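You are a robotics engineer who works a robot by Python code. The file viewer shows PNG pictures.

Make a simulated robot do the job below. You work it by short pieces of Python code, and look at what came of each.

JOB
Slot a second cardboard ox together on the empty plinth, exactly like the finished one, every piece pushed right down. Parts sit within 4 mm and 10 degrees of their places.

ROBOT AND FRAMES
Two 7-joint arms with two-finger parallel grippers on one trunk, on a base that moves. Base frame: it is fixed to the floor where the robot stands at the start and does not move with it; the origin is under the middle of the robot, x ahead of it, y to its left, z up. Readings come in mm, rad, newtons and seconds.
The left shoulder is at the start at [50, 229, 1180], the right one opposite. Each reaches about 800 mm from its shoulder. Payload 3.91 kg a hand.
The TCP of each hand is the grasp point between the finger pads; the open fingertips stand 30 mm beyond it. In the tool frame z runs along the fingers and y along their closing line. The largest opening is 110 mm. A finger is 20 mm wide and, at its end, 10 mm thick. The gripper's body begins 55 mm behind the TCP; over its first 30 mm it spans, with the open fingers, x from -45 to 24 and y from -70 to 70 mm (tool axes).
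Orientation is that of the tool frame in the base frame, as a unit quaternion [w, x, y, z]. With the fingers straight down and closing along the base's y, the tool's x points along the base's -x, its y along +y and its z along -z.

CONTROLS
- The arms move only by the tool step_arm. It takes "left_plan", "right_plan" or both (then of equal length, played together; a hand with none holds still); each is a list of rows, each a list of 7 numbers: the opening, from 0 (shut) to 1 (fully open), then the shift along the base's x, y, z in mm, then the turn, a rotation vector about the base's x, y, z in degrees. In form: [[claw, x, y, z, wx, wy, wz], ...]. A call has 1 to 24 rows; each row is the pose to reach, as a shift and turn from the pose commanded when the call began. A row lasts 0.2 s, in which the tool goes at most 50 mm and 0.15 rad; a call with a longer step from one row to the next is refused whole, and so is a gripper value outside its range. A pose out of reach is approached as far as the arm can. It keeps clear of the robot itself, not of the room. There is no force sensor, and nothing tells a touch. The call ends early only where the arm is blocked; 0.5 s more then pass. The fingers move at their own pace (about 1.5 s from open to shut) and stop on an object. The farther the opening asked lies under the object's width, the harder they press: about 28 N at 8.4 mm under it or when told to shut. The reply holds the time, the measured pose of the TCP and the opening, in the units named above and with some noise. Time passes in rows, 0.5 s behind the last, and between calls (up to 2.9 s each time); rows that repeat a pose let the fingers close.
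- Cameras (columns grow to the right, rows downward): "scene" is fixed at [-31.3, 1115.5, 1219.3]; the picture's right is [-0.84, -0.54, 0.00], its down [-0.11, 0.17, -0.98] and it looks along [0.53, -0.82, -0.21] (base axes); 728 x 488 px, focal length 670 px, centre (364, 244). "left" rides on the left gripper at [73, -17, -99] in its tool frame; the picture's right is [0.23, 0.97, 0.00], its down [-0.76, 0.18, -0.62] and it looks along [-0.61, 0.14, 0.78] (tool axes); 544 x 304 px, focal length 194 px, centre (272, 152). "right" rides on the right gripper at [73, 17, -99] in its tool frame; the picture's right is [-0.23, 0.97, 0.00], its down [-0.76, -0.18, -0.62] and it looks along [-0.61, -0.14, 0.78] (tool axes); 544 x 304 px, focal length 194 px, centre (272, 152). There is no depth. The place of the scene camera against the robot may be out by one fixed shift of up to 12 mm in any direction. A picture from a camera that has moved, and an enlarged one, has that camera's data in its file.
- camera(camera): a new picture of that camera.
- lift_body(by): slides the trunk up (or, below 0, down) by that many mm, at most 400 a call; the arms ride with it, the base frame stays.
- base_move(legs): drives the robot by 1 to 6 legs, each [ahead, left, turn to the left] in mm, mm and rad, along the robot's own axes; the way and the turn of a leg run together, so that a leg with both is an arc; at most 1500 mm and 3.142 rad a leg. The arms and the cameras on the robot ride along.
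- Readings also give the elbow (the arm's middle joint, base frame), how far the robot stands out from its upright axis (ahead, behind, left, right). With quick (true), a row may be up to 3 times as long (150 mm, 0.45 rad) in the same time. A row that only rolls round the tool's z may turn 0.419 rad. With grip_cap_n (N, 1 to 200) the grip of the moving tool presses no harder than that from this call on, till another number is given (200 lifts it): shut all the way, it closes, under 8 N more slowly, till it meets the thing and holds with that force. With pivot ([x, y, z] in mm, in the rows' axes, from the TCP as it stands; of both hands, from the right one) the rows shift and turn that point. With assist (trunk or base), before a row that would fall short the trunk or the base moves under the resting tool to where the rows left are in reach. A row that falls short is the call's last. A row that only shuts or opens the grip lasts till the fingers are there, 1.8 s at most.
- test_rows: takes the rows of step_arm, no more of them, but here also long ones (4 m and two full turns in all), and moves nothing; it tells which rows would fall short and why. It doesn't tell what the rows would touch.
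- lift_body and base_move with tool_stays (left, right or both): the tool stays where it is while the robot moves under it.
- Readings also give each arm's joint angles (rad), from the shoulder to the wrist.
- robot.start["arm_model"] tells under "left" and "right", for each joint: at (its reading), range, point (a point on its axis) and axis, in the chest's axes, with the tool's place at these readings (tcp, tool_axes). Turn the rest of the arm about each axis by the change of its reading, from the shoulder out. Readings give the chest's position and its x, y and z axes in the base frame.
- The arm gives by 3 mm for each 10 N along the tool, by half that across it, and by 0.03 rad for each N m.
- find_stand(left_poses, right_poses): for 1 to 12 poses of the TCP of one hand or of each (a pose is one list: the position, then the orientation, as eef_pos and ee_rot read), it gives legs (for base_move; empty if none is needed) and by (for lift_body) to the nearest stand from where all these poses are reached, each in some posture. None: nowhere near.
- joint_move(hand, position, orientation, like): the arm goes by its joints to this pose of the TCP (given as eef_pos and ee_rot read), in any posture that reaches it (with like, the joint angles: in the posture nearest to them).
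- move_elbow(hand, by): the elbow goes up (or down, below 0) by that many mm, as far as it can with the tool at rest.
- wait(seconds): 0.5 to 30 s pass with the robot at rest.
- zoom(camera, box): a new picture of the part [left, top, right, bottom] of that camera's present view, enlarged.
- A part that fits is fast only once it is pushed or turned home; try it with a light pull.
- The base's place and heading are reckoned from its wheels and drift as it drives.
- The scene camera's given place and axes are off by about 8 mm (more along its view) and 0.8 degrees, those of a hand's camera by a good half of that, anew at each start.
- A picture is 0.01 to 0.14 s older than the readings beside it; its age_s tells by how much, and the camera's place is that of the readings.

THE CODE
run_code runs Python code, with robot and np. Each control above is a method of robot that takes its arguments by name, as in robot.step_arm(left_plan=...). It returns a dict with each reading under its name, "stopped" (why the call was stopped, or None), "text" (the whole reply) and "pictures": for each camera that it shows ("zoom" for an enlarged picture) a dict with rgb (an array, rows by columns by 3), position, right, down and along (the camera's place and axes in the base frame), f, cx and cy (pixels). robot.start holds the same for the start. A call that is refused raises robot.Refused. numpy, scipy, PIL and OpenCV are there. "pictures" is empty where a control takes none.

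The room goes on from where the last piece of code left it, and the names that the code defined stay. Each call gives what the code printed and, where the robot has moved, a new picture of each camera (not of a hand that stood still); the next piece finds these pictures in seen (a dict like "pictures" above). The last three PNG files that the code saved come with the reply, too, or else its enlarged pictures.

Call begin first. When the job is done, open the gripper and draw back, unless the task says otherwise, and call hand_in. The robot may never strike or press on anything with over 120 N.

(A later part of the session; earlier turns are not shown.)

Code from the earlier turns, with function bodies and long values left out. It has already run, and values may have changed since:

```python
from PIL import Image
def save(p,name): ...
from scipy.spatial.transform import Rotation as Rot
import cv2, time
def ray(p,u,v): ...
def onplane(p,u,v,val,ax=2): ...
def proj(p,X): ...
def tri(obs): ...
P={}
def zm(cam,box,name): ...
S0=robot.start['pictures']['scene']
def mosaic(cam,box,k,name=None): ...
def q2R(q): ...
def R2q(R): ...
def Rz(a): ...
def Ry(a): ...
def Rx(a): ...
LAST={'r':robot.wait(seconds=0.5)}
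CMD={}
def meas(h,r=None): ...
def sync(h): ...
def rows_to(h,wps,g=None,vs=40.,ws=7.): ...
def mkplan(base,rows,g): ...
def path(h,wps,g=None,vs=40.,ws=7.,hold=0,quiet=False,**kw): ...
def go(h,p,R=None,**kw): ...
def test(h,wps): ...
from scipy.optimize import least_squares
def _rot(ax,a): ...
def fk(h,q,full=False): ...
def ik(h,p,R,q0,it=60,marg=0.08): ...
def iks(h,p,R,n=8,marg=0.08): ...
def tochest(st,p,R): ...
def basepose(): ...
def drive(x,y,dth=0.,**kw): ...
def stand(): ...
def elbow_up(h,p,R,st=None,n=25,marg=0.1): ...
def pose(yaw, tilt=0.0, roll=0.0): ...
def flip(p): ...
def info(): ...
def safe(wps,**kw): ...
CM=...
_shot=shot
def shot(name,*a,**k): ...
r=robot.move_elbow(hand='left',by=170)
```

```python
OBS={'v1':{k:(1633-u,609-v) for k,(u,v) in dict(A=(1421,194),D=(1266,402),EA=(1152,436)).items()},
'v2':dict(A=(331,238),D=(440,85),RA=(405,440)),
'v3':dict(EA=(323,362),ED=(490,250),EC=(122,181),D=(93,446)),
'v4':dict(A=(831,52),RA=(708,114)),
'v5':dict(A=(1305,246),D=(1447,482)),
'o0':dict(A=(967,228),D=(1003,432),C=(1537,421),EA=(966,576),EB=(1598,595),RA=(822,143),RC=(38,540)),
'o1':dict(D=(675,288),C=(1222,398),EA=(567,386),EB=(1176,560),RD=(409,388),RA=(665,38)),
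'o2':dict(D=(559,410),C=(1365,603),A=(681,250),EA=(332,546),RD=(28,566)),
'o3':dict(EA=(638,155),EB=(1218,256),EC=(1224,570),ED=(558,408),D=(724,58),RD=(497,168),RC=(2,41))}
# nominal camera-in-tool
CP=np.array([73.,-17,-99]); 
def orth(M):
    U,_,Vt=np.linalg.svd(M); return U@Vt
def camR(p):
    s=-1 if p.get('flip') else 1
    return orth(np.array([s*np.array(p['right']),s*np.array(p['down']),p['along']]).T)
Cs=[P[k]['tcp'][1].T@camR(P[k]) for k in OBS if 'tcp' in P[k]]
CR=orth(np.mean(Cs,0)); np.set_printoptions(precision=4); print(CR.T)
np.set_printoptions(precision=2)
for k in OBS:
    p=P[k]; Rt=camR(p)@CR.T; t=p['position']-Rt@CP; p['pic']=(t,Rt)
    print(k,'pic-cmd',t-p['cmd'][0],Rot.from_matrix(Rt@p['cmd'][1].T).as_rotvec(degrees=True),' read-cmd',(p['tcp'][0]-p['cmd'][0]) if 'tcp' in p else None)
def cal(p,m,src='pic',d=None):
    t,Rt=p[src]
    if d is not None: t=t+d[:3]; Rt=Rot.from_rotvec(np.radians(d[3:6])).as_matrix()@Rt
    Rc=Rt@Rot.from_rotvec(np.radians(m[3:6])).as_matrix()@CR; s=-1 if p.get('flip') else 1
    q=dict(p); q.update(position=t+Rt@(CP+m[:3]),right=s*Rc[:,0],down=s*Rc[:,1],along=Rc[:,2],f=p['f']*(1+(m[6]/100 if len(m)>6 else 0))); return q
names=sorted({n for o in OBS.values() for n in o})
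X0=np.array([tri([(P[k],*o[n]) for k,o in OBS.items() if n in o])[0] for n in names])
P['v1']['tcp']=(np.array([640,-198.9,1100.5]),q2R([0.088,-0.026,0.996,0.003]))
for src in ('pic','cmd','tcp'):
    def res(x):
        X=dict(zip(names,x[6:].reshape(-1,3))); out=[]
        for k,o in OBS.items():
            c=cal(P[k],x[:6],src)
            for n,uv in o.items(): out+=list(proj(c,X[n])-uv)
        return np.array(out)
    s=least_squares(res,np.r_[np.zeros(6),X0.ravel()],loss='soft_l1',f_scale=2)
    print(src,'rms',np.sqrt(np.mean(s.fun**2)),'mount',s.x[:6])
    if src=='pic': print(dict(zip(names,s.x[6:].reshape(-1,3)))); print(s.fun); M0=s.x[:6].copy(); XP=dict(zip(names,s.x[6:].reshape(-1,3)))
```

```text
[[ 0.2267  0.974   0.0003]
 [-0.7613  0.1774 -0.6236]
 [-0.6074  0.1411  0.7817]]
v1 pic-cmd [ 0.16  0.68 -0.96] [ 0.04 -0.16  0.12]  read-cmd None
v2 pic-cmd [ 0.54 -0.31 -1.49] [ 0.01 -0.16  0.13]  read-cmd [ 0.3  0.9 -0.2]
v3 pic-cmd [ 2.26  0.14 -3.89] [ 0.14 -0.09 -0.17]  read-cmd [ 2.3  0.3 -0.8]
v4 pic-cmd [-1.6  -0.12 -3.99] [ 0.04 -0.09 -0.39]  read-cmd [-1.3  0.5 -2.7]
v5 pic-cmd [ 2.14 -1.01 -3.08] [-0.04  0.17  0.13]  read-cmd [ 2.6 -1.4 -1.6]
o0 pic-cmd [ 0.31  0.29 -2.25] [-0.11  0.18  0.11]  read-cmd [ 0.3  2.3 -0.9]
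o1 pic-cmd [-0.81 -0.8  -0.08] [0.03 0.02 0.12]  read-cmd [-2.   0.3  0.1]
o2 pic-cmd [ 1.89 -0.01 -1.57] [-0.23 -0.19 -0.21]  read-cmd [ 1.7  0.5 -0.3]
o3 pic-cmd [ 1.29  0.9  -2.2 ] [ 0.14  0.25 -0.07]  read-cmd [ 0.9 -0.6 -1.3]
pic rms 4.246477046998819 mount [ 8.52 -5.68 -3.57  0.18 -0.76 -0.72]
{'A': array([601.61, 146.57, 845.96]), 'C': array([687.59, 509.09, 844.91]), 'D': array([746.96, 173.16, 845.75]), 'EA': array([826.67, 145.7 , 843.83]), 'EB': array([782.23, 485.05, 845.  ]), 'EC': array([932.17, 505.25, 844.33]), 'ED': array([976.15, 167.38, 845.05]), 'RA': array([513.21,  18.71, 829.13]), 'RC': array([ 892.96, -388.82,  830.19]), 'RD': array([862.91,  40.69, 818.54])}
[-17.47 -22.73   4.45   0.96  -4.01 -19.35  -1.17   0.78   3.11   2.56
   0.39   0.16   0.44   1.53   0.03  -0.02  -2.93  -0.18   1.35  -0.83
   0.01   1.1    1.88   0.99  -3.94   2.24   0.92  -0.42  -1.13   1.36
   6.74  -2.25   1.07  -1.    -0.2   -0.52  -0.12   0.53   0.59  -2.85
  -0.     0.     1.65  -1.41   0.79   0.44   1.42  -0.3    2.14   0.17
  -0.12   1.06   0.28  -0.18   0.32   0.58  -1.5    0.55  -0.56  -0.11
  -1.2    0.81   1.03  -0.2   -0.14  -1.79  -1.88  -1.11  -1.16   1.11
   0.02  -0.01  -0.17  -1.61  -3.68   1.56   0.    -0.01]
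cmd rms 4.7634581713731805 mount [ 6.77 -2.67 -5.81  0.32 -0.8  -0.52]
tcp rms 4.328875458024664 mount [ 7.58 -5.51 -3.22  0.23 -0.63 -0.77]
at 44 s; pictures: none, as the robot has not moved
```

```python
from scipy.ndimage import map_coordinates
def rect(cx,cy,yaw,a,b,z):
    c=np.array([[-a,-b],[a,-b],[a,b],[-a,b]])/2; c=c@Rz(yaw)[:2,:2].T+[cx,cy]
    return np.c_[c,np.full(4,z)]
def segsamp(a,b,n,m=0.04):
    t=np.linspace(m,1-m,n)[:,None]; a=np.asarray(a,float); b=np.asarray(b,float)
    return a+(b-a)*t, np.tile((b-a)/np.linalg.norm(b-a),(n,1))
def cat(L): return np.vstack([l[0] for l in L]),np.vstack([l[1] for l in L])
def loop(c,n): return [segsamp(c[i],c[(i+1)%len(c)],n if np.isscalar(n) else n[i]) for i in range(len(c))]
def gmask(p,w=None):
    # gripper mask for hand pictures (fingers + body), from a rough box model
    H,W=p['rgb'].shape[:2]; m=np.zeros((H,W),np.uint8)
    if 'pic' not in p: return m
    w=p.get('w',110) if w is None else w; c=cal(p,MOUNT); t,Rt=p['pic']
    boxes=[([-13,13],[w/2-2,w/2+13],[0,33]),([-13,13],[w/2-2,w/2+20],[-55,3]),([-13,13],[-w/2-13,-w/2+2],[0,33]),([-13,13],[-w/2-20,-w/2+2],[-55,3]),([-45,26],[-80,80],[-85,-50]),([-16,16],[w/2-2,w/2+22],[-55,-40]),([-16,16],[-w/2-22,-w/2+2],[-55,-40])]
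    for b in boxes:
        pts=np.array([[x,y,z] for x in b[0] for y in b[1] for z in b[2]])@Rt.T+t
        pts=pts[(pts-c['position'])@c['along']>3]
        cv2.fillConvexPoly(m,cv2.convexHull(np.clip(proj(c,pts),-1e4,1e4).astype(np.int32)),1)
    return m
def findedges(c,X,Tn,w,mask=None,thr=4.,sig=1.0):
    if '_im' not in c: c['_im']=cv2.GaussianBlur(c['rgb'].astype(np.float32),(0,0),sig)
    im=c['_im']; H,W=im.shape[:2]
    z=(X-c['position'])@c['along']; uv=proj(c,X); t=proj(c,X+Tn*0.5)-uv; t/=np.linalg.norm(t,axis=1)[:,None]+1e-9; n=np.c_[-t[:,1],t[:,0]]
    ok=(z>20)&(uv[:,0]>w+3)&(uv[:,0]<W-w-3)&(uv[:,1]>w+3)&(uv[:,1]<H-w-3)
    if mask is not None: ok[ok]&=mask[uv[ok,1].astype(int),uv[ok,0].astype(int)]==0
    idx=np.where(ok)[0]
    if len(idx)==0: return idx,np.zeros((0,2)),np.zeros((0,2))
    s=np.arange(-w-1,w+1.01,0.5); prof=0
    for a in (-2,0,2):
        pts=uv[idx,None,:]+n[idx,None,:]*s[None,:,None]+t[idx,None,:]*a-0.5
        prof=prof+np.stack([map_coordinates(im[:,:,ch],[pts[...,1],pts[...,0]],order=1,mode='nearest') for ch in range(3)],-1)/3
    g=np.linalg.norm(prof[:,2:]-prof[:,:-2],axis=-1); ss=s[1:-1]
    j=np.argmax(g*np.exp(-0.5*(ss/(w*1.2))**2),1); good=(j>0)&(j<len(ss)-1); j=np.clip(j,1,len(ss)-2); ar=np.arange(len(idx))
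    a,b,cc=g[ar,j-1],g[ar,j],g[ar,j+1]; off=ss[j]+0.5*np.clip(0.5*(a-cc)/(a-2*b+cc-1e-9),-1,1)
    good&=(b>thr)
    return idx[good],(uv[idx]+n[idx]*off[:,None])[good],n[idx][good]
def efit(model,x0,views,ws=(12,8,5,3,3),prior=None,fs=0.7,verbose=True,thr=4.,masks=None):
    # model(x,k)->(cam,X,T)
    x=np.array(x0,float); masks=masks or {k:gmask(P[k]) for k in views}
    for k in views:
        if '_im' not in P[k]: P[k]['_im']=cv2.GaussianBlur(P[k]['rgb'].astype(np.float32),(0,0),1.0)
    for w in ws:
        E={}
        for k in views:
            c,X,Tn=model(x,k); E[k]=findedges(c,X,Tn,w,masks[k],thr)
        def res(x,split=False):
            out={}
            for k in views:
                c,X,Tn=model(x,k); i,uv,n=E[k]; out[k]=((proj(c,X[i])-uv)*n).sum(1)
            if split: return out
            return np.concatenate(list(out.values())+([prior(x)] if prior else []))
        s=least_squares(res,x,loss='cauchy',f_scale=max(fs,w/5),max_nfev=15); x=s.x
    if verbose: print({k:(len(v),round(float(np.median(np.abs(v))),2)) for k,v in res(x,True).items() if len(v)})
    efit.E=E; efit.s=s
    return x
def overlay(c,X,name,col=(255,0,255),box=None,sc=1,lines=None):
    im=c['rgb'].copy(); o=np.zeros(2)
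    if box is not None: im=im[box[1]:box[3],box[0]:box[2]]; o=np.array(box[:2])
    im=cv2.resize(im,None,fx=sc,fy=sc,interpolation=cv2.INTER_CUBIC)
    if X is not None and len(X):
        X=np.asarray(X); X=X[(X-c['position'])@c['along']>10]
        for u,v in (proj(c,X)-o)*sc-0.5:
            if abs(u)<1e4 and abs(v)<1e4: cv2.circle(im,(int(round(u*4)),int(round(v*4))),4,col,-1,cv2.LINE_AA,2)
    for L in lines or []:
        cv2.polylines(im,[(((proj(c,L)-o)*sc-0.5)*16).astype(np.int32)],False,col,1,cv2.LINE_AA,4)
    if name: Image.fromarray(im).save(name+'.png')
    return im
MOUNT=np.r_[M0,0]
VW=list(OBS)
def scene_model(g):
    return cat(loop(rect(g[0],g[1],g[2],g[6],g[7],g[8]),[20,40,20,40])+loop(rect(g[3],g[4],g[5],g[6],g[7],g[8]),[20,40,20,40])+loop(rect(g[9],g[10],g[11],g[12],g[13],g[14]),40))
g0=[644.6,327.8,10,879.3,325.8,7.5,150,341,845, 702,-186,3.4,352,430,825]
def mk(src,dv=False):
    def model(x,k):
        X,Tn=scene_model(x[7:22]); d=x[22+6*VW.index(k):28+6*VW.index(k)] if dv else None
        return cal(P[k],x[:7],src,d),X,Tn
    return model
t=time.time()
x=efit(mk('pic'),np.r_[MOUNT,g0],VW,ws=(14,10,6,4,3),prior=lambda x:[x[6]*100]); print(x,time.time()-t)
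ims=[overlay(*mk('pic')(x,k)[:2],None) for k in ('v2','v4','o0','o1')]
Image.fromarray(np.vstack(ims[:2])).save('a.png');Image.fromarray(np.vstack(ims[2:])).save('b.png')
xs=x
```

```text
{'v1': (188, 0.28), 'v2': (177, 0.29), 'v3': (113, 0.44), 'v4': (78, 0.51), 'v5': (134, 0.22), 'o0': (227, 0.83), 'o1': (211, 0.45), 'o2': (183, 0.64), 'o3': (142, 0.22)}
[   4.89   -5.8    -6.13    0.14   -0.31   -0.53   -0.    644.73  328.51
    9.95  878.35  325.02    7.34  149.47  342.04  849.03  703.96 -186.36
    3.69  352.27  439.36  828.75] 14.78278636932373
at 44 s; pictures: a.png, b.png
```

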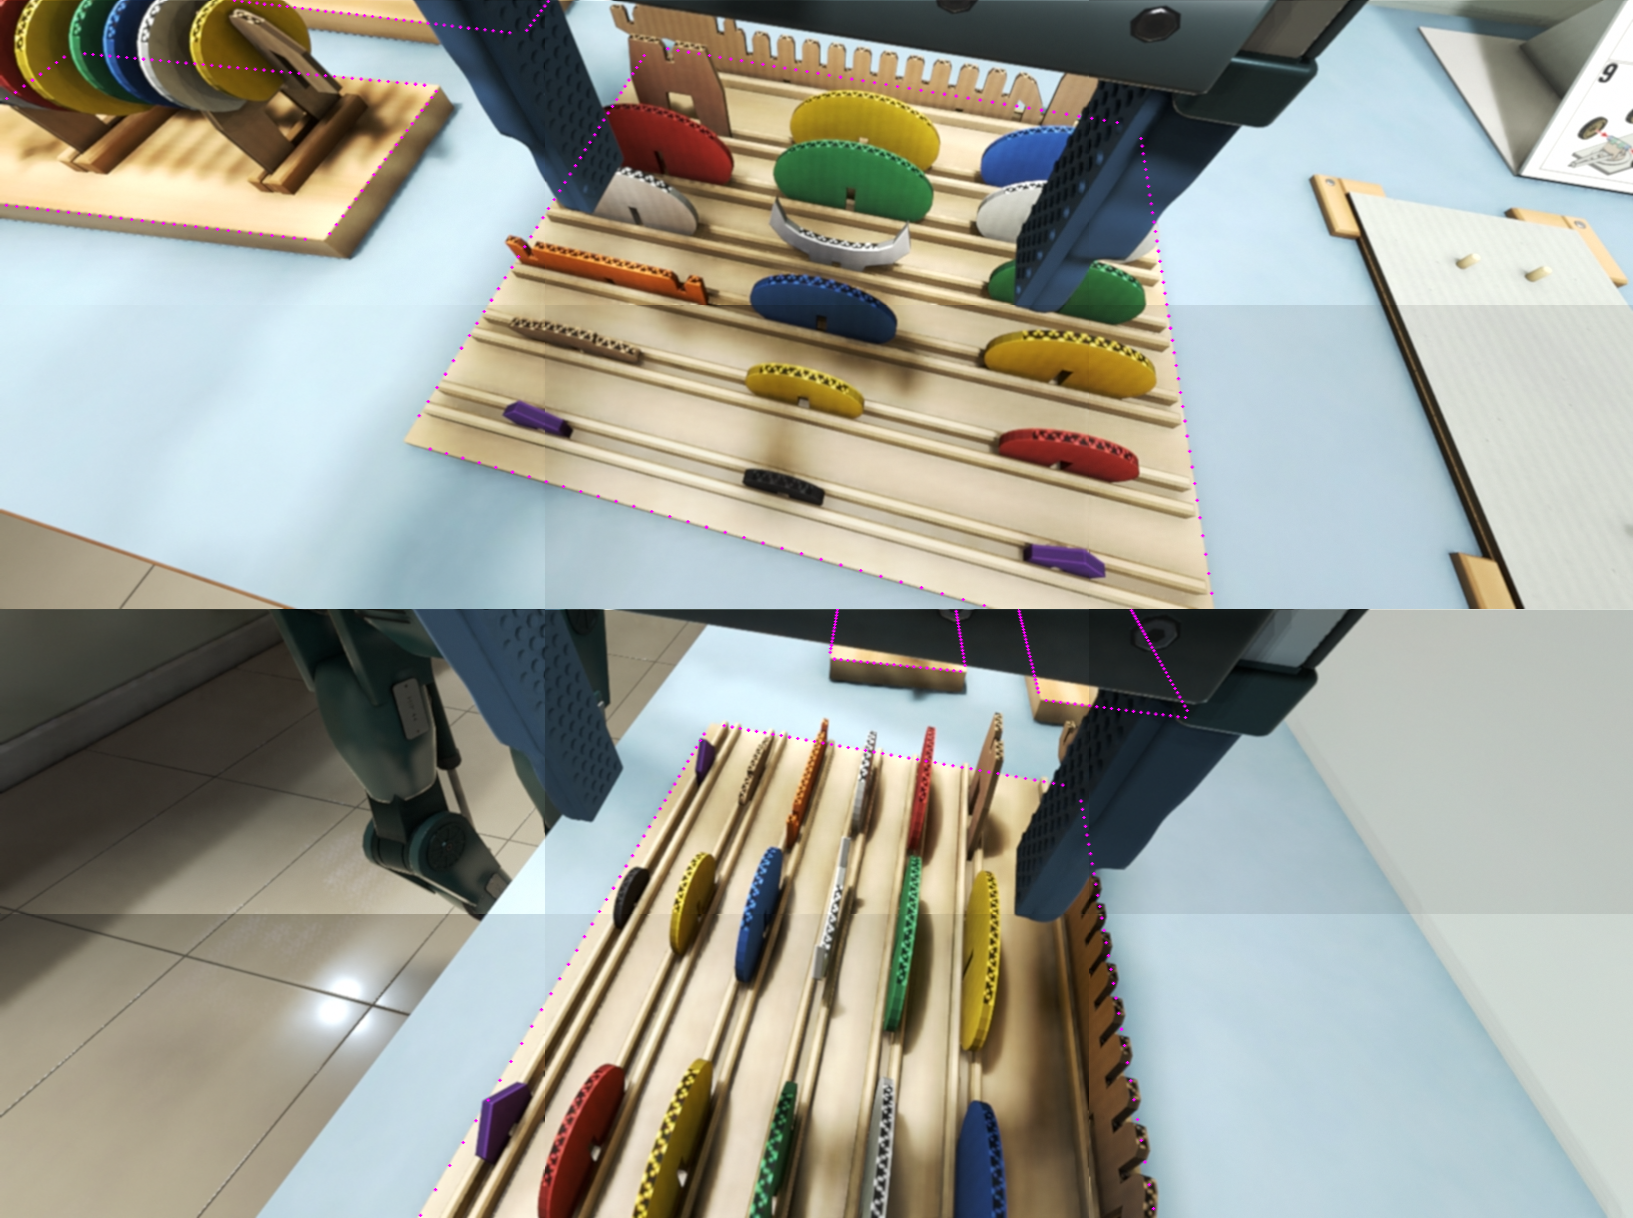

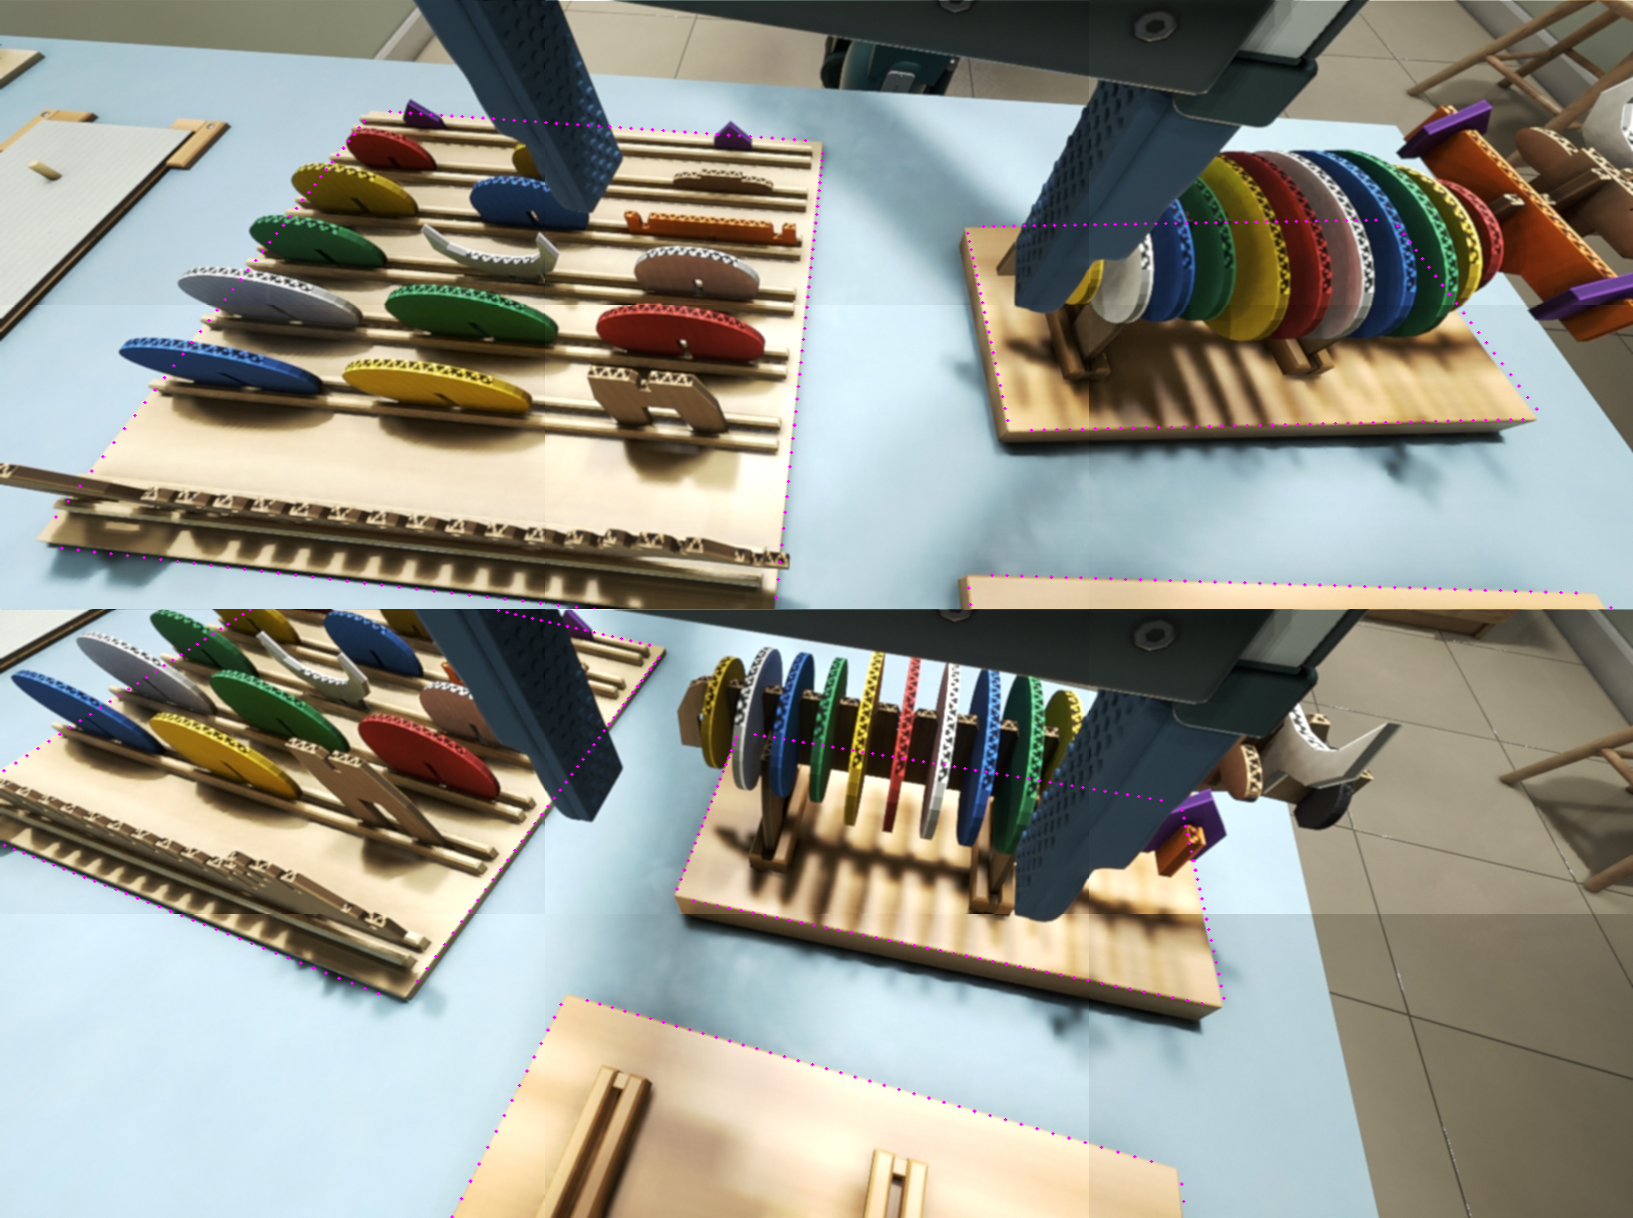

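```python
for src in ('pic','tcp','cmd'):
    sg=np.tile([1,1,1,.15,.15,.15],len(VW))
    x0=np.r_[xs,np.zeros(6*len(VW))]
    if src!='pic':
        x0[22:]=np.concatenate([np.r_[P[k]['pic'][0]-P[k][src][0],Rot.from_matrix(P[k]['pic'][1]@P[k][src][1].T).as_rotvec(degrees=True)] for k in VW])
    t=time.time()
    x=efit(mk(src,True),x0,VW,ws=(6,3),prior=lambda x:np.r_[x[6]*3,0.35*x[22:]/sg]); print(src,x[:22],time.time()-t)
    print(x[22:].reshape(-1,6), x[22:].reshape(-1,6).std(0))
    if src=='pic': xp=x.copy()
```

```text
{'v1': (197, 0.28), 'v2': (171, 0.1), 'v3': (113, 0.16), 'v4': (85, 0.13), 'v5': (135, 0.15), 'o0': (242, 0.27), 'o1': (214, 0.19), 'o2': (186, 0.17), 'o3': (149, 0.14)}
pic [   5.7    -5.98   -4.85    0.14   -0.33   -0.56    0.    645.15  328.48
    9.98  879.21  325.15    7.36  149.83  340.52  847.29  704.16 -186.76
    3.74  353.79  441.14  826.52] 24.354313611984253
[[-0.46 -0.54  0.33  0.04  0.11 -0.21]
 [ 0.1  -0.99  0.38  0.05  0.02  0.03]
 [ 0.43  0.36  0.34  0.03  0.01  0.04]
 [-1.8   1.7  -3.1   0.1  -0.05  0.09]
 [ 0.54 -0.35  0.65 -0.    0.03 -0.02]
 [ 0.3   1.58  0.7   0.03  0.09  0.01]
 [ 0.01  0.18 -0.63  0.08 -0.03  0.01]
 [ 0.36  0.14 -0.71 -0.05 -0.    0.1 ]
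 [-0.23 -1.98 -0.12  0.09 -0.04 -0.01]] [0.68 1.1  1.12 0.05 0.05 0.09]
{'v1': (197, 0.27), 'v2': (171, 0.09), 'v3': (113, 0.16), 'v4': (85, 0.13), 'v5': (135, 0.16), 'o0': (242, 0.27), 'o1': (214, 0.18), 'o2': (185, 0.17), 'o3': (149, 0.15)}
tcp [   5.98   -6.28   -4.97    0.14   -0.33   -0.61    0.02  644.64  329.19
   10.03  878.95  326.06    7.41  149.99  340.88  848.36  704.18 -186.51
    3.79  354.17  441.6   827.54] 26.419687747955322
[[-0.19 -0.6   0.21  0.01  0.05 -0.1 ]
 [ 0.34 -1.81  0.39  0.05  0.08  0.06]
 [ 0.42  0.62 -1.2   0.03 -0.01 -0.06]
 [-2.1   1.57 -3.02  0.05 -0.05 -0.04]
 [ 0.03  0.16  0.5  -0.04  0.08  0.04]
 [ 0.   -0.03  0.71 -0.08  0.04  0.05]
 [ 0.68 -0.34  0.54  0.   -0.03 -0.01]
 [ 0.1   0.07 -0.66 -0.04 -0.03 -0.03]
 [-0.29  0.14  0.21  0.12  0.02  0.19]] [0.76 0.86 1.14 0.06 0.05 0.08]
{'v1': (197, 0.28), 'v2': (172, 0.11), 'v3': (113, 0.18), 'v4': (85, 0.15), 'v5': (135, 0.14), 'o0': (242, 0.27), 'o1': (214, 0.18), 'o2': (185, 0.17), 'o3': (149, 0.14)}
cmd [   6.11   -4.72   -4.95    0.15   -0.42   -0.33   -0.01  645.45  328.33
    9.81  879.05  324.31    7.19  149.56  339.89  850.06  702.77 -186.18
    3.57  353.13  440.42  829.27] 25.525505781173706
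[[-1.07  0.04  1.31  0.06  0.05 -0.04]
 [-0.07 -1.33  0.77  0.09 -0.02  0.22]
 [ 1.75  0.05 -1.21  0.04  0.01 -0.13]
 [-3.91  3.37 -5.17 -0.   -0.13 -0.21]
 [ 0.85 -0.17 -0.57 -0.05  0.09  0.15]
 [-0.5   2.75  0.23 -0.09  0.17  0.17]
 [-1.33 -0.33  1.08  0.11 -0.09  0.18]
 [ 1.56  0.26 -0.11 -0.15 -0.25 -0.11]
 [ 0.44 -0.93 -0.49  0.16  0.07 -0.05]] [1.64 1.5  1.84 0.1  0.12 0.15]
at 44 s; pictures: none, as the robot has not moved
```

```python
MOUNT=np.array([5.8,-6.0,-4.9,0.14,-0.33,-0.56,0]); G=xp[7:22].copy()
C={k:cal(P[k],xp[:7],'pic',xp[22+6*i:28+6*i]) for i,k in enumerate(VW)}
class Fr:
    def __init__(s,x,y,yaw,z=0): s.o=np.array([x,y,z],float); s.yaw=yaw; s.R=Rz(yaw)
    def w(s,p): return np.asarray(p,float)@s.R.T+s.o
    def l(s,p): return (np.asarray(p,float)-s.o)@s.R
RK=Fr(G[9],G[10],G[11]); FP=Fr(G[0],G[1],G[2]); EP=Fr(G[3],G[4],G[5])
def ortho(c,F,ax,val,ar,br,sc=4,grid=10,lab=20):
    # plane F-axis ax = val; horizontal axis a, vertical axis b (up)
    ia,ib={0:(1,2),1:(0,2),2:(1,0)}[ax]
    a=np.arange(ar[0],ar[1],1/sc)+0.5/sc; b=np.arange(br[1],br[0],-1/sc)-0.5/sc
    A,B=np.meshgrid(a,b); X=np.zeros(A.shape+(3,)); X[...,ax]=val; X[...,ia]=A; X[...,ib]=B
    Xw=F.w(X.reshape(-1,3)); uv=proj(c,Xw); uv[(Xw-c['position'])@c['along']<5]=-100
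    uv=(uv.reshape(A.shape+(2,))-0.5).astype(np.float32)
    im=cv2.remap(c['rgb'],uv[...,0],uv[...,1],cv2.INTER_CUBIC)
    if grid:
        ov=im.copy()
        for g in np.arange(np.ceil(ar[0]/grid)*grid,ar[1],grid): cv2.line(ov,(int((g-ar[0])*sc),0),(int((g-ar[0])*sc),im.shape[0]),(255,0,255),1)
        for g in np.arange(np.ceil(br[0]/grid)*grid,br[1],grid): cv2.line(ov,(0,int((br[1]-g)*sc)),(im.shape[1],int((br[1]-g)*sc)),(255,0,255),1)
        im=cv2.addWeighted(im,0.72,ov,0.28,0)
        for g in np.arange(np.ceil(ar[0]/lab)*lab,ar[1],lab): cv2.putText(im,'%d'%g,(int((g-ar[0])*sc)+1,11),0,0.38,(255,0,160),1,cv2.LINE_AA)
        for g in np.arange(np.ceil(br[0]/lab)*lab,br[1],lab): cv2.putText(im,'%d'%g,(1,int((br[1]-g)*sc)-1),0,0.38,(255,0,160),1,cv2.LINE_AA)
    return im
def sv(im,name): Image.fromarray(im).save(name+'.png')
sv(np.vstack([ortho(C['v2'],RK,2,840,(-230,230),(-180,60),3),ortho(C['o0'],RK,2,840,(-230,230),(-20,180),3)]),'a')
sv(np.vstack([ortho(C['v3'],RK,0,135,(-230,230),(820,960),3.5),ortho(C['o2'],FP,0,3,(-230,230),(840,1060),3.5)]),'b')
sv(ortho(C['o3'],EP,2,862,(-180,180),(-80,80),4.5),'c')
```

```text
at 44 s; pictures: a.png, b.png, c.png
```

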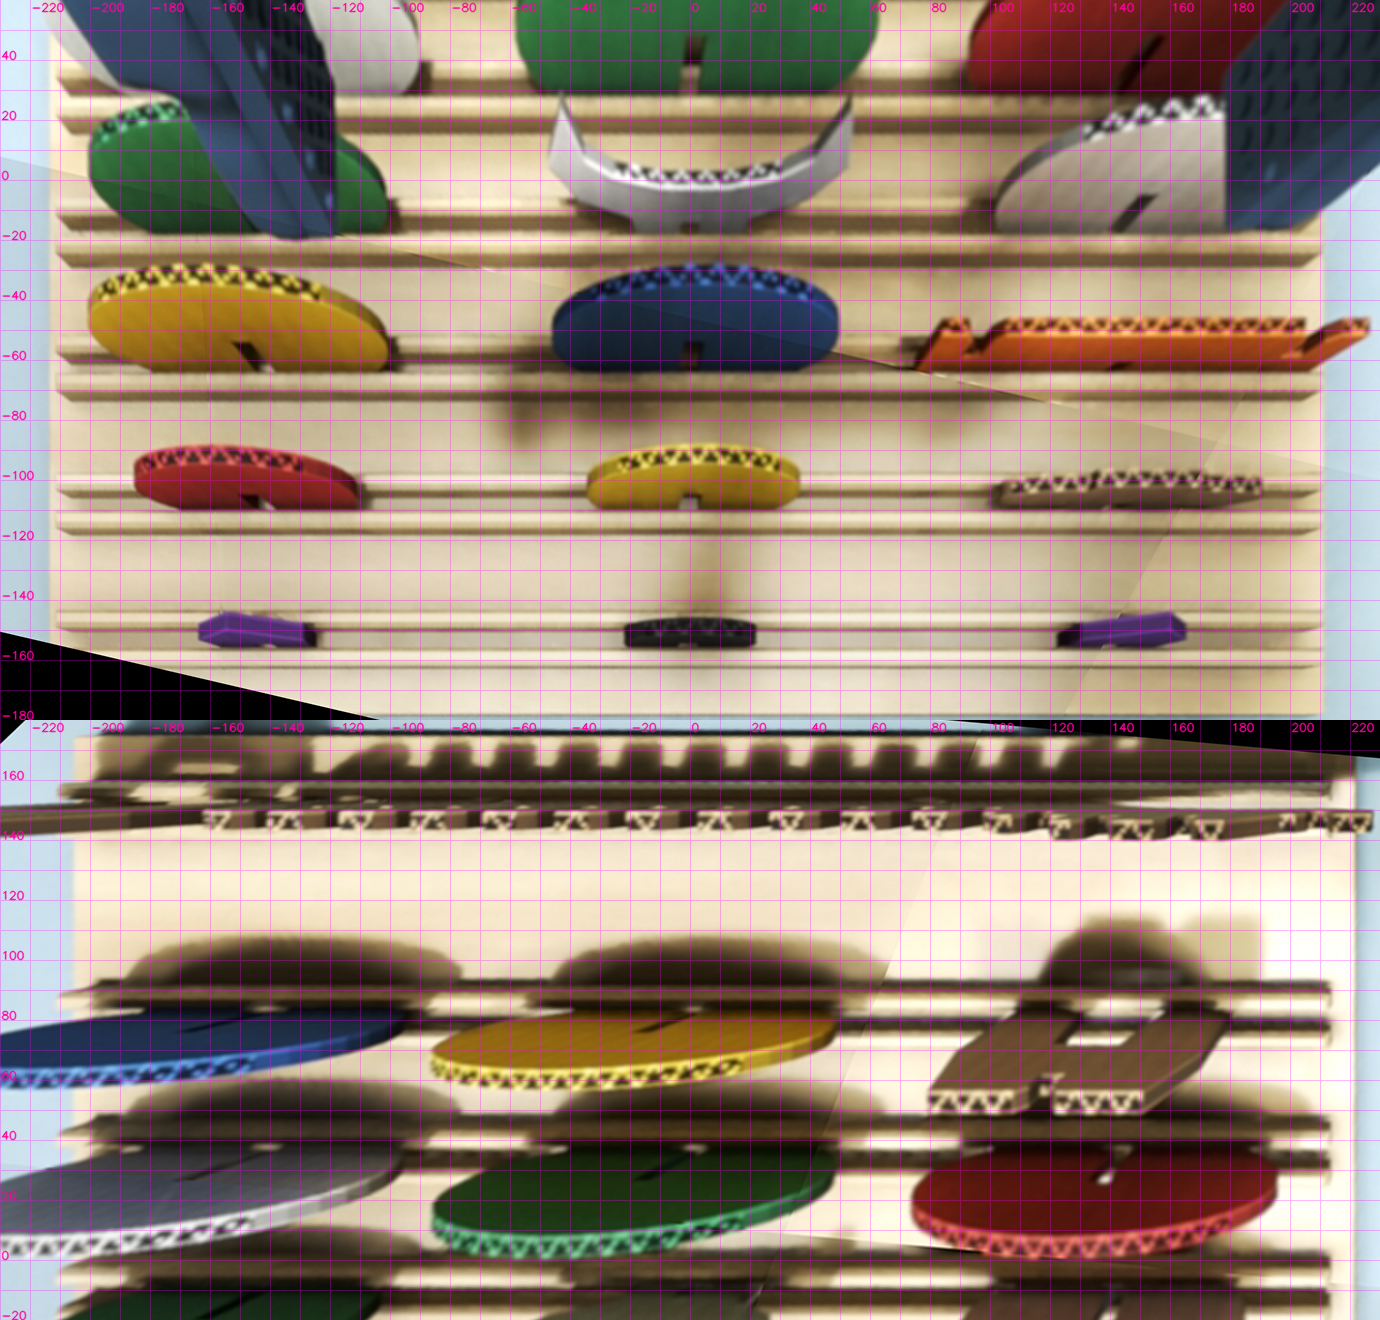

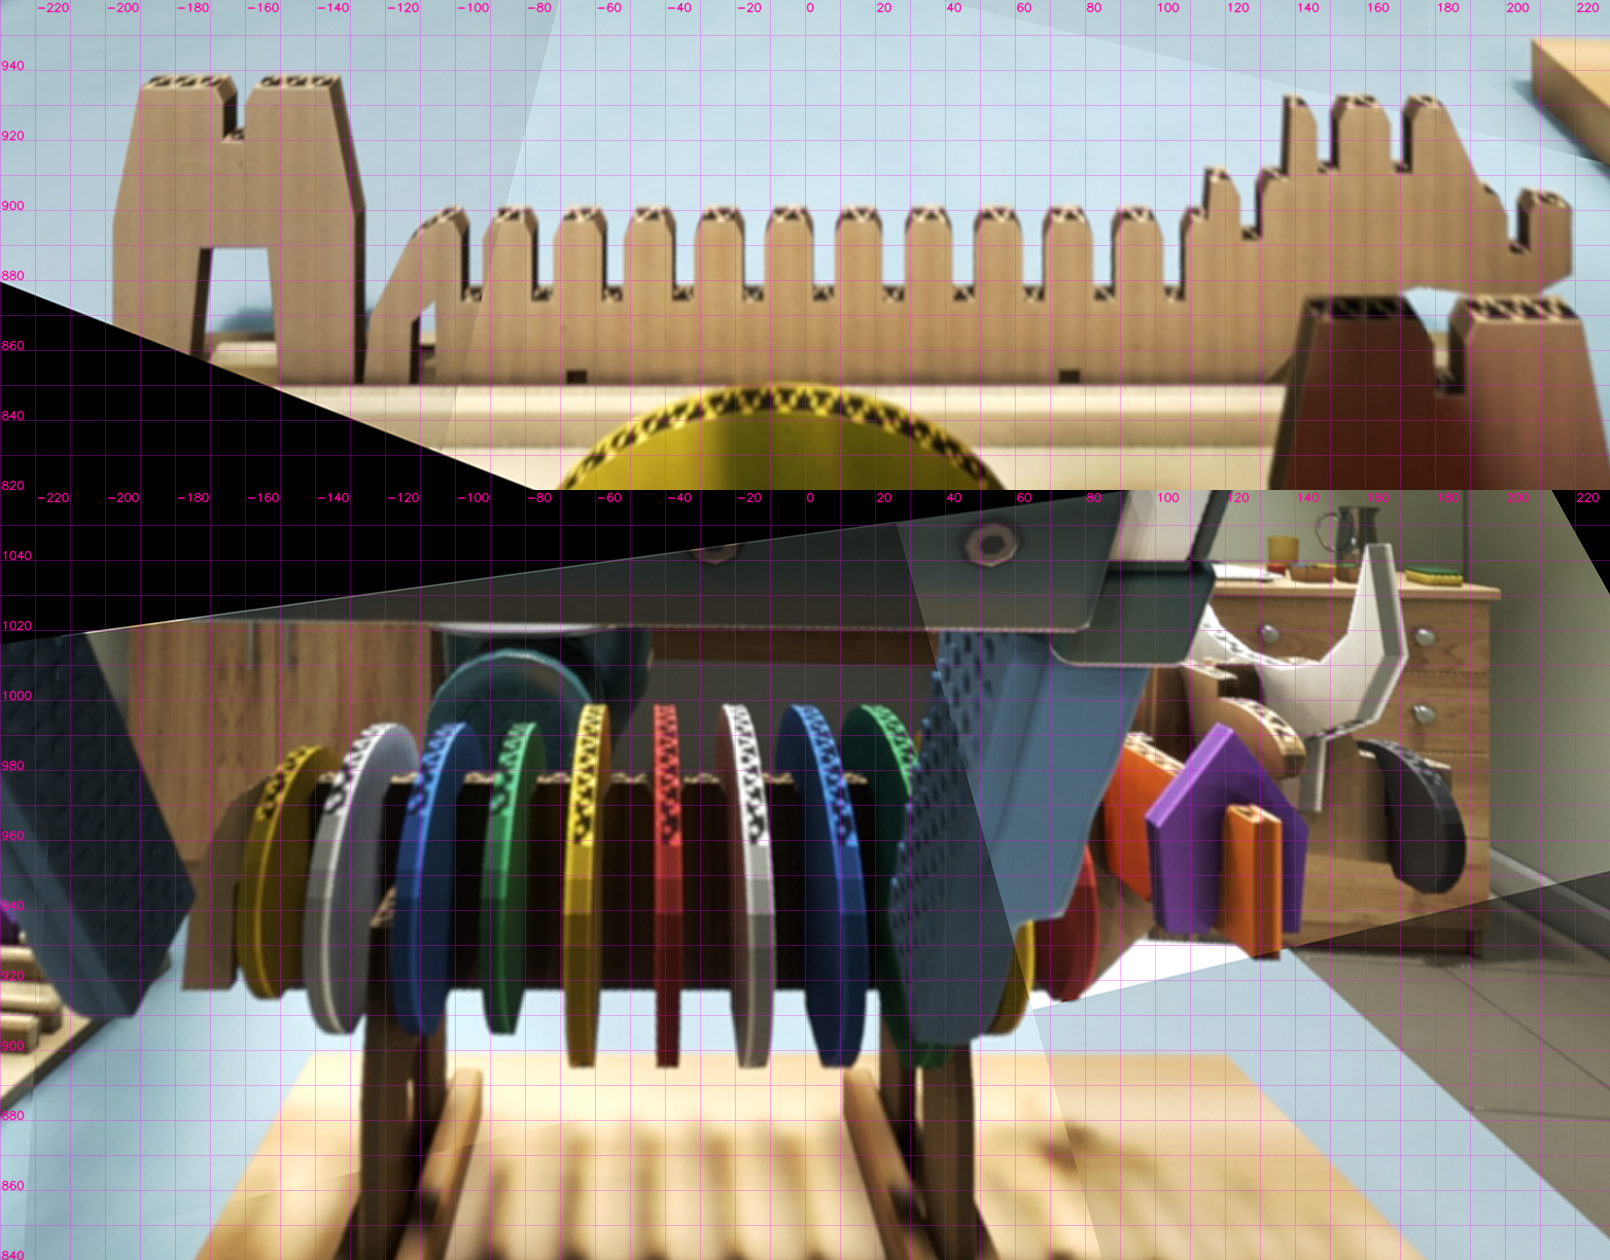

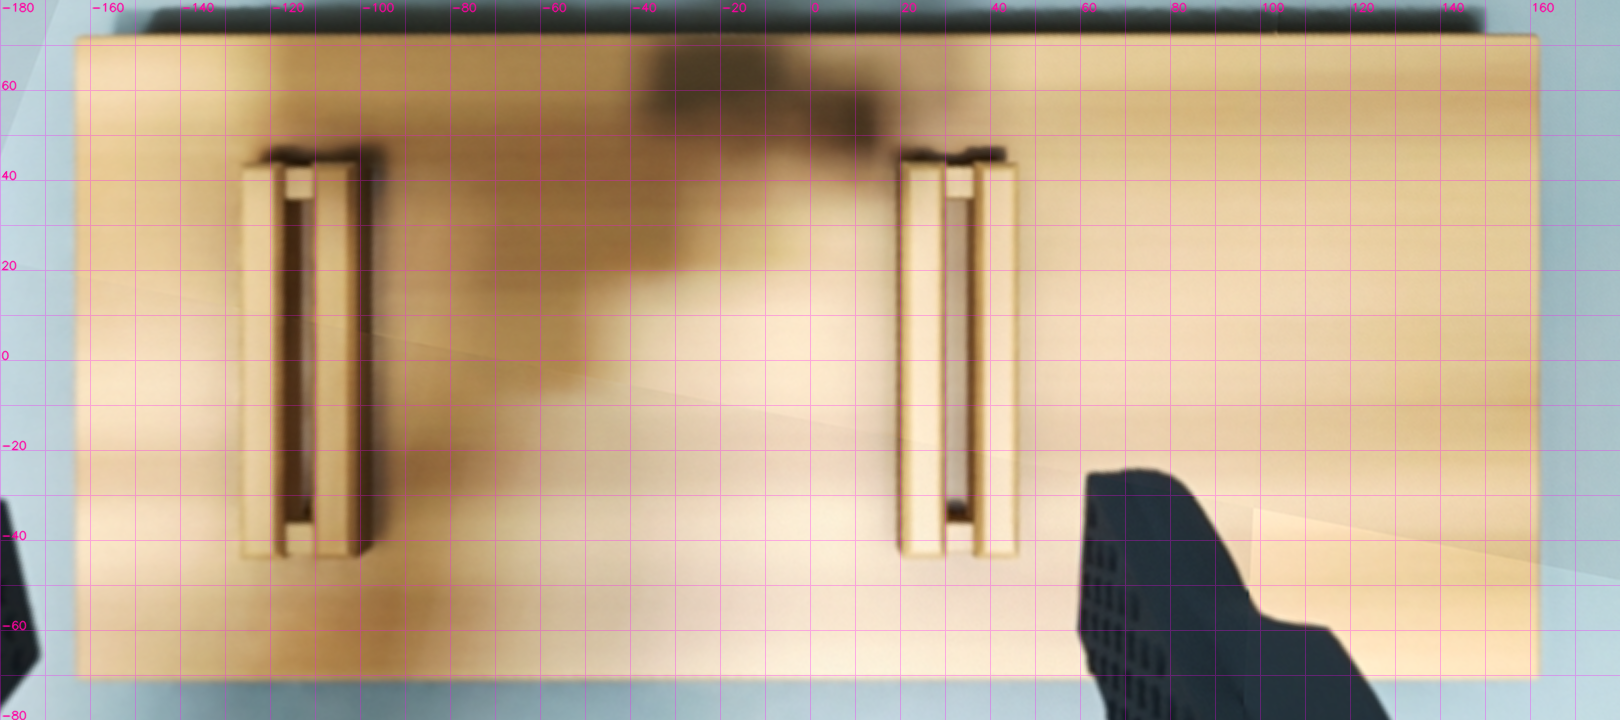

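```python
def scal(p,m):
    R=Rot.from_rotvec(np.radians(m[3:6])).as_matrix(); q=dict(p)
    B=orth(np.array([S0['right'],S0['down'],S0['along']]).T); B=R@B
    q.update(position=np.array(S0['position'])+m[:3],right=B[:,0],down=B[:,1],along=B[:,2]); return q
def corners(F,a,b,z): return rect(F.o[0],F.o[1],F.yaw,a,b,z)
cf=corners(FP,G[6],G[7],G[8]); ce=corners(EP,G[6],G[7],G[8]); cr=corners(RK,G[12],G[13],G[14])
print(cf,ce,cr)
ob=[('s1',cf[2],(449,647)),('s1',cf[3],(797,713)),('s1',cf[0],(1195,439)),('s1',ce[2],(65,519)),('s1',ce[3],(336,575)),('s2',cr[3],(860,672)),('s2',cr[0],(1293,388)),('s2',cf[0],(413,658))]
s=least_squares(lambda m:np.r_[np.concatenate([proj(scal(P[k],m),X)-uv for k,X,uv in ob]),m[:3]/10],np.zeros(6)); print(s.x,s.fun)
XS,TS=scene_model(G)
for k in ('s1','s2'): P[k].pop('_im',None)
SM=efit(lambda m,k:(scal(P[k],m),XS,TS),s.x,['s1','s2'],ws=(8,5,3),prior=lambda m:m[:3]/30); print(SM)
for k in ('s1','s2','s3'): C[k]=scal(P[k],SM)
sv(np.hstack([ortho(C['s3'],FP,1,36.5,(-70,70),(835,965),5),ortho(C['s3'],FP,1,-111,(-70,70),(835,965),5)]),'a')
sv(np.hstack([ortho(C['v3'],RK,0,147,(-240,-100),(815,945),5),ortho(C['v3'],RK,0,74,(70,210),(815,945),5)]),'b')
overlay(C['s1'],XS,'c')
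```

```text
[[600.87 147.81 847.29]
 [748.44 173.77 847.29]
 [689.42 509.14 847.29]
 [541.86 483.18 847.29]] [[826.73 146.69 847.29]
 [975.33 165.9  847.29]
 [931.68 503.61 847.29]
 [783.09 484.41 847.29]] [[ 542.02 -418.39  826.52]
 [ 895.05 -395.33  826.52]
 [ 866.3    44.87  826.52]
 [ 513.26   21.81  826.52]]
[-25.24  12.99   3.94  -0.03   0.29   0.47] [-0.67 -0.94  0.35  0.36  1.36  0.8  -0.37 -0.64 -0.01  0.63 -1.41 -2.19
  0.17  0.15  0.89  1.89 -2.52  1.3   0.39]
{'s1': (243, 0.18), 's2': (123, 0.2)}
[-21.21  10.73   1.42  -0.12   0.32   0.4 ]
at 44 s; pictures: a.png, b.png, c.png
```

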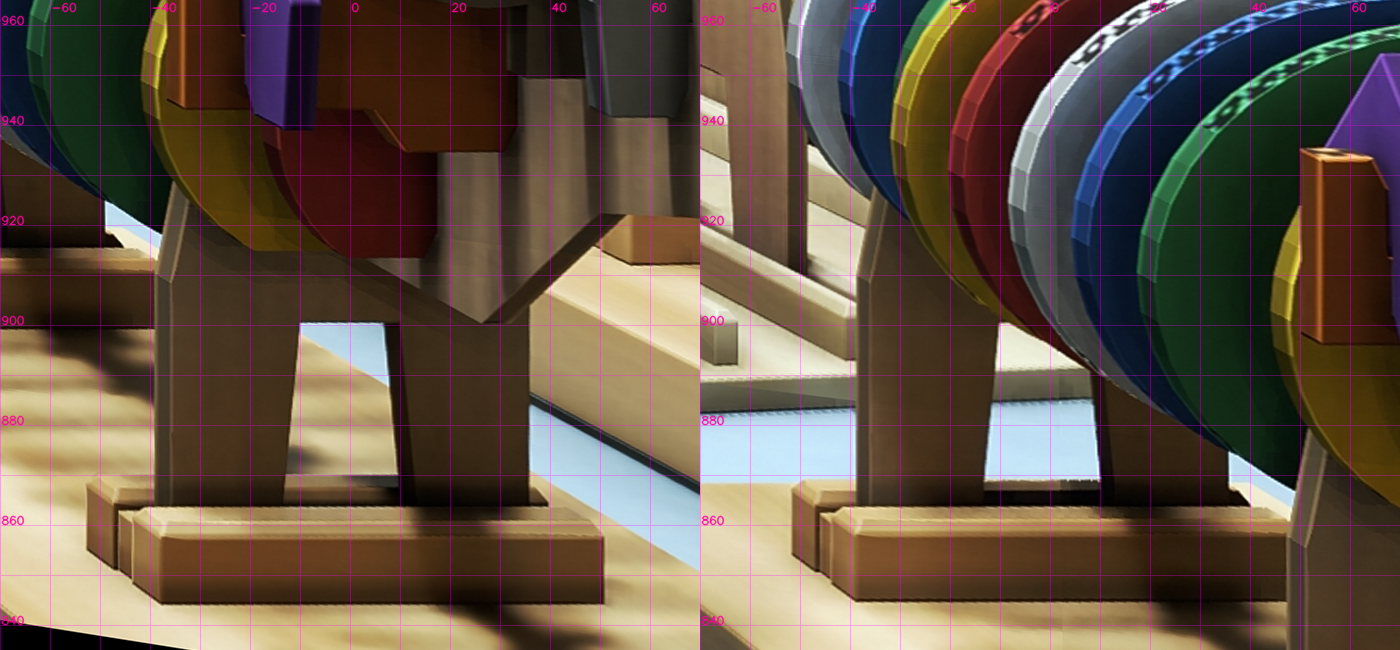

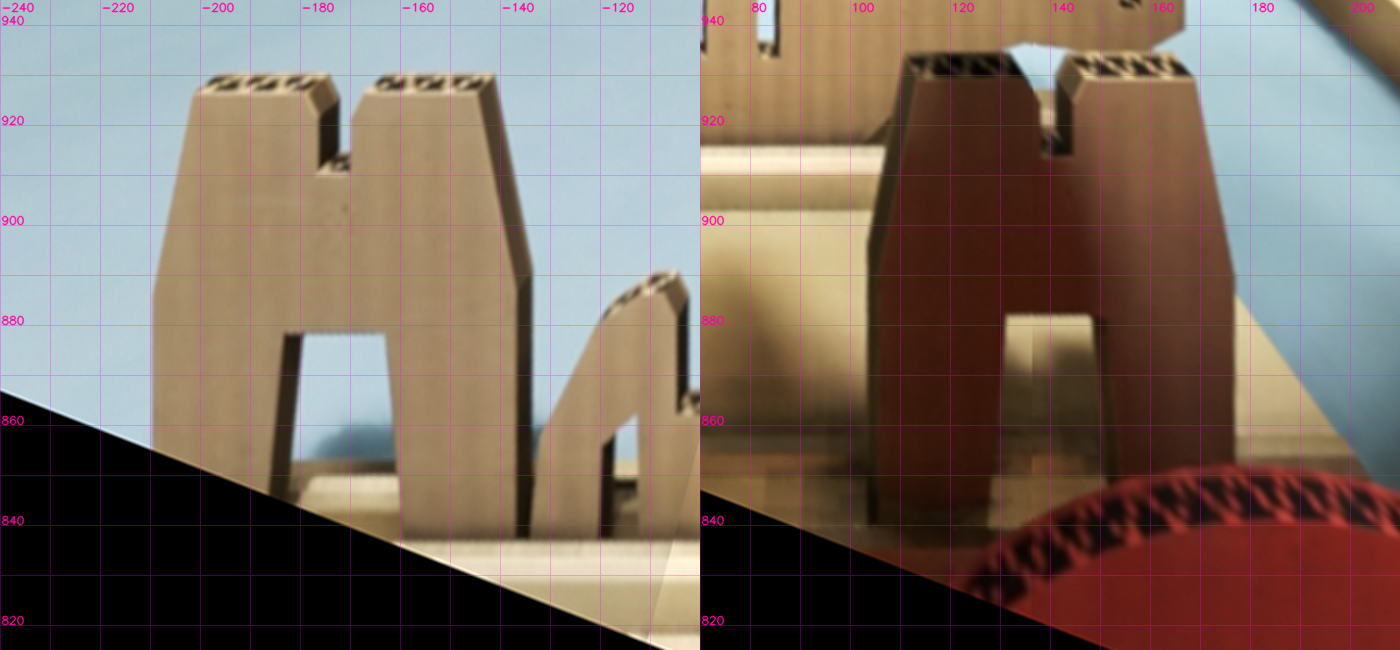

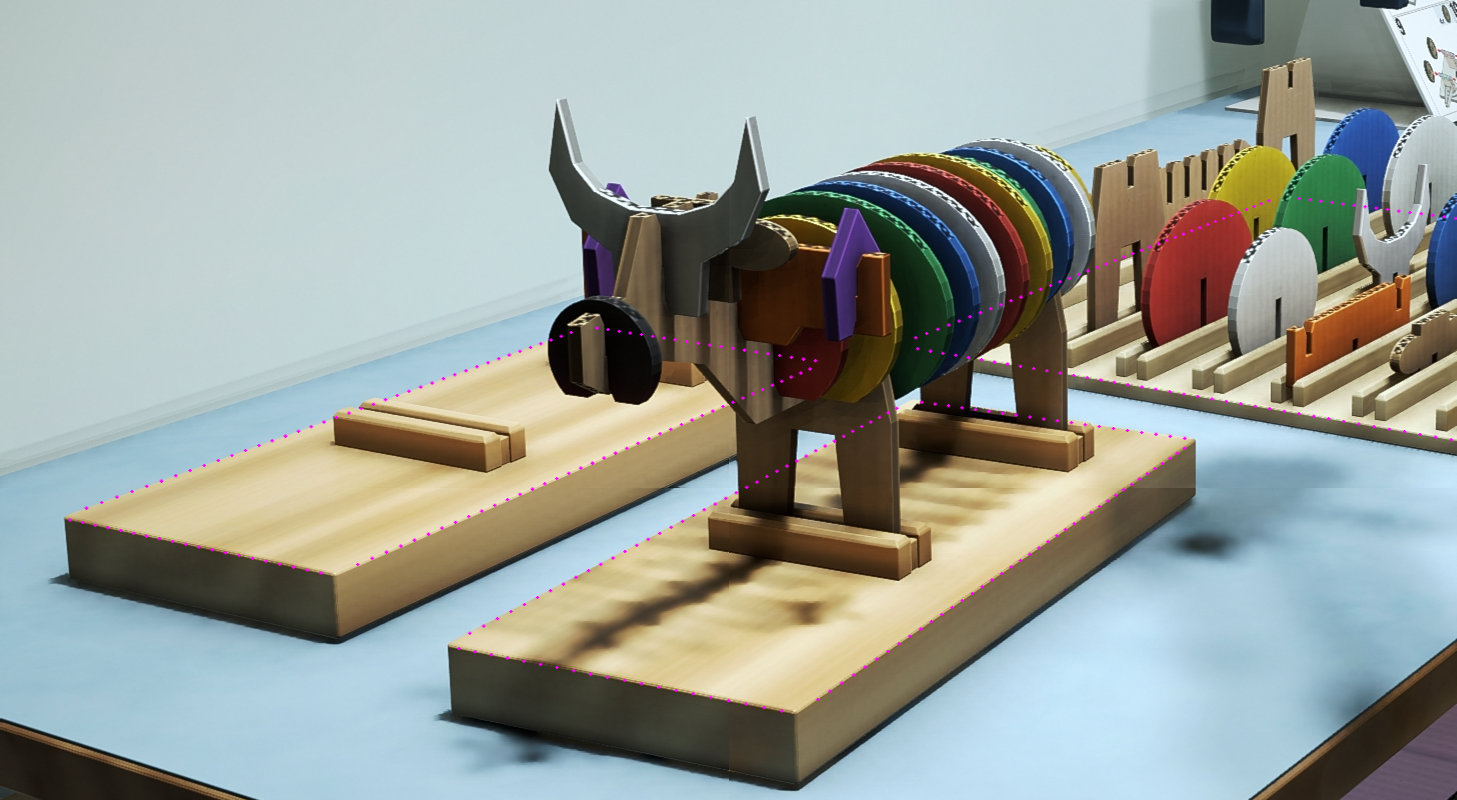

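```python
def snap(box=(0,0,544,203),k=3,name='t',wait=True):
    if wait: LAST['r']=robot.wait(seconds=0.5)
    q=mosaic('left',list(box),k); q['tcp']=meas('left'); q['w']=LAST['r']['left_gripper_width']; q['cmd']=CMD['left']; q['q']=np.array(LAST['r']['left_joint angles'])
    q=flip(q); Rt=camR(q)@CR.T; q['pic']=(q['position']-Rt@CP,Rt); P[name]=q; return q
XS,TS=cat(loop(cf,[30,60,30,60])+loop(ce,[30,60,30,60]))
def locate(name,X=None,Tn=None,d0=np.zeros(6),ws=(8,4,2.5),sp=5.,sr=0.08,verbose=False,mask=None):
    X=XS if X is None else X; Tn=TS if Tn is None else Tn
    d=efit(lambda d,k:(cal(P[k],MOUNT,'pic',d),X,Tn),d0,[name],ws=ws,prior=lambda d:0.35*(d-d0)/np.array([sp,sp,sp,sr,sr,sr])*2,verbose=verbose,masks=None if mask is None else {name:mask})
    p=P[name]; p['d']=d; p['true']=(p['pic'][0]+d[:3],Rot.from_rotvec(np.radians(d[3:])).as_matrix()@p['pic'][1]); C[name]=cal(p,MOUNT,'pic',d)
    return d
def rv(A,B): return Rot.from_matrix(A@B.T).as_rotvec(degrees=True)
base=np.array([860.,290,1040]); R_=pose(187.4,-20); log=[]
for dlt in ([0,0,0],[0,0,0],[1,0,0],[1,1,0],[0,0,0],[0,0,-15],[0,0,-30],[0,0,-30],[0,0,0]):
    go('left',base+dlt,R_,quiet=True,hold=1); q=snap((0,0,544,152),2); d=locate('t')
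    print(dlt,'true-cmd',q['true'][0]-q['cmd'][0],rv(q['true'][1],q['cmd'][1]),'true-pic',d[:3],'true-tcp',q['true'][0]-q['tcp'][0],'chest',LAST['r']['chest position'])
```

```text
[0, 0, 0] true-cmd [ 1.21 -0.91 -2.05] [0.19 0.17 0.03] true-pic [ 0.29 -0.07 -0.18] true-tcp [ 0.01 -1.31 -1.25] chest [145.3, 77.4, 1276.6]
[0, 0, 0] true-cmd [ 1.22 -0.85 -2.12] [0.18 0.18 0.03] true-pic [ 0.32 -0.01 -0.25] true-tcp [ 0.02 -1.25 -1.22] chest [145.4, 77.5, 1276.6]
[1, 0, 0] true-cmd [ 0.87 -0.1  -1.12] [0.13 0.12 0.03] true-pic [ 0.48  0.57 -0.94] true-tcp [-0.53  0.   -1.52] chest [145.4, 77.5, 1276.6]
[1, 1, 0] true-cmd [ 0.9   1.24 -1.69] [0.04 0.17 0.02] true-pic [-1.09  1.24  0.22] true-tcp [ 0.5   0.14 -1.99] chest [145.4, 77.5, 1276.6]
[0, 0, 0] true-cmd [ 0.39  0.94 -1.58] [0.07 0.21 0.04] true-pic [-2.15  0.87 -0.19] true-tcp [-0.11  0.44 -0.38] chest [145.4, 77.5, 1276.6]
[0, 0, -15] true-cmd [ 0.75  0.89 -2.32] [0.1  0.28 0.04] true-pic [0.06 0.77 0.15] true-tcp [ 0.15 -0.21 -2.52] chest [145.4, 77.5, 1276.6]
[0, 0, -30] true-cmd [ 0.77  0.23 -2.06] [0.11 0.21 0.02] true-pic [ 0.2   1.2  -0.75] true-tcp [ 0.17  1.23 -2.06] chest [145.3, 77.5, 1276.6]
[0, 0, -30] true-cmd [ 0.85  0.35 -2.05] [0.11 0.22 0.03] true-pic [ 0.26  1.23 -0.73] true-tcp [ 0.15  1.25 -2.05] chest [145.4, 77.5, 1276.6]
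[0, 0, 0] true-cmd [-0.32  1.46 -1.84] [0.07 0.12 0.03] true-pic [-0.54  1.27 -0.49] true-tcp [ 0.38  1.96 -1.14] chest [146.0, 79.1, 1276.1]
at 54 s; pictures: scene, left, 214_zoom.png, 217_zoom.png, 218_zoom.png
```

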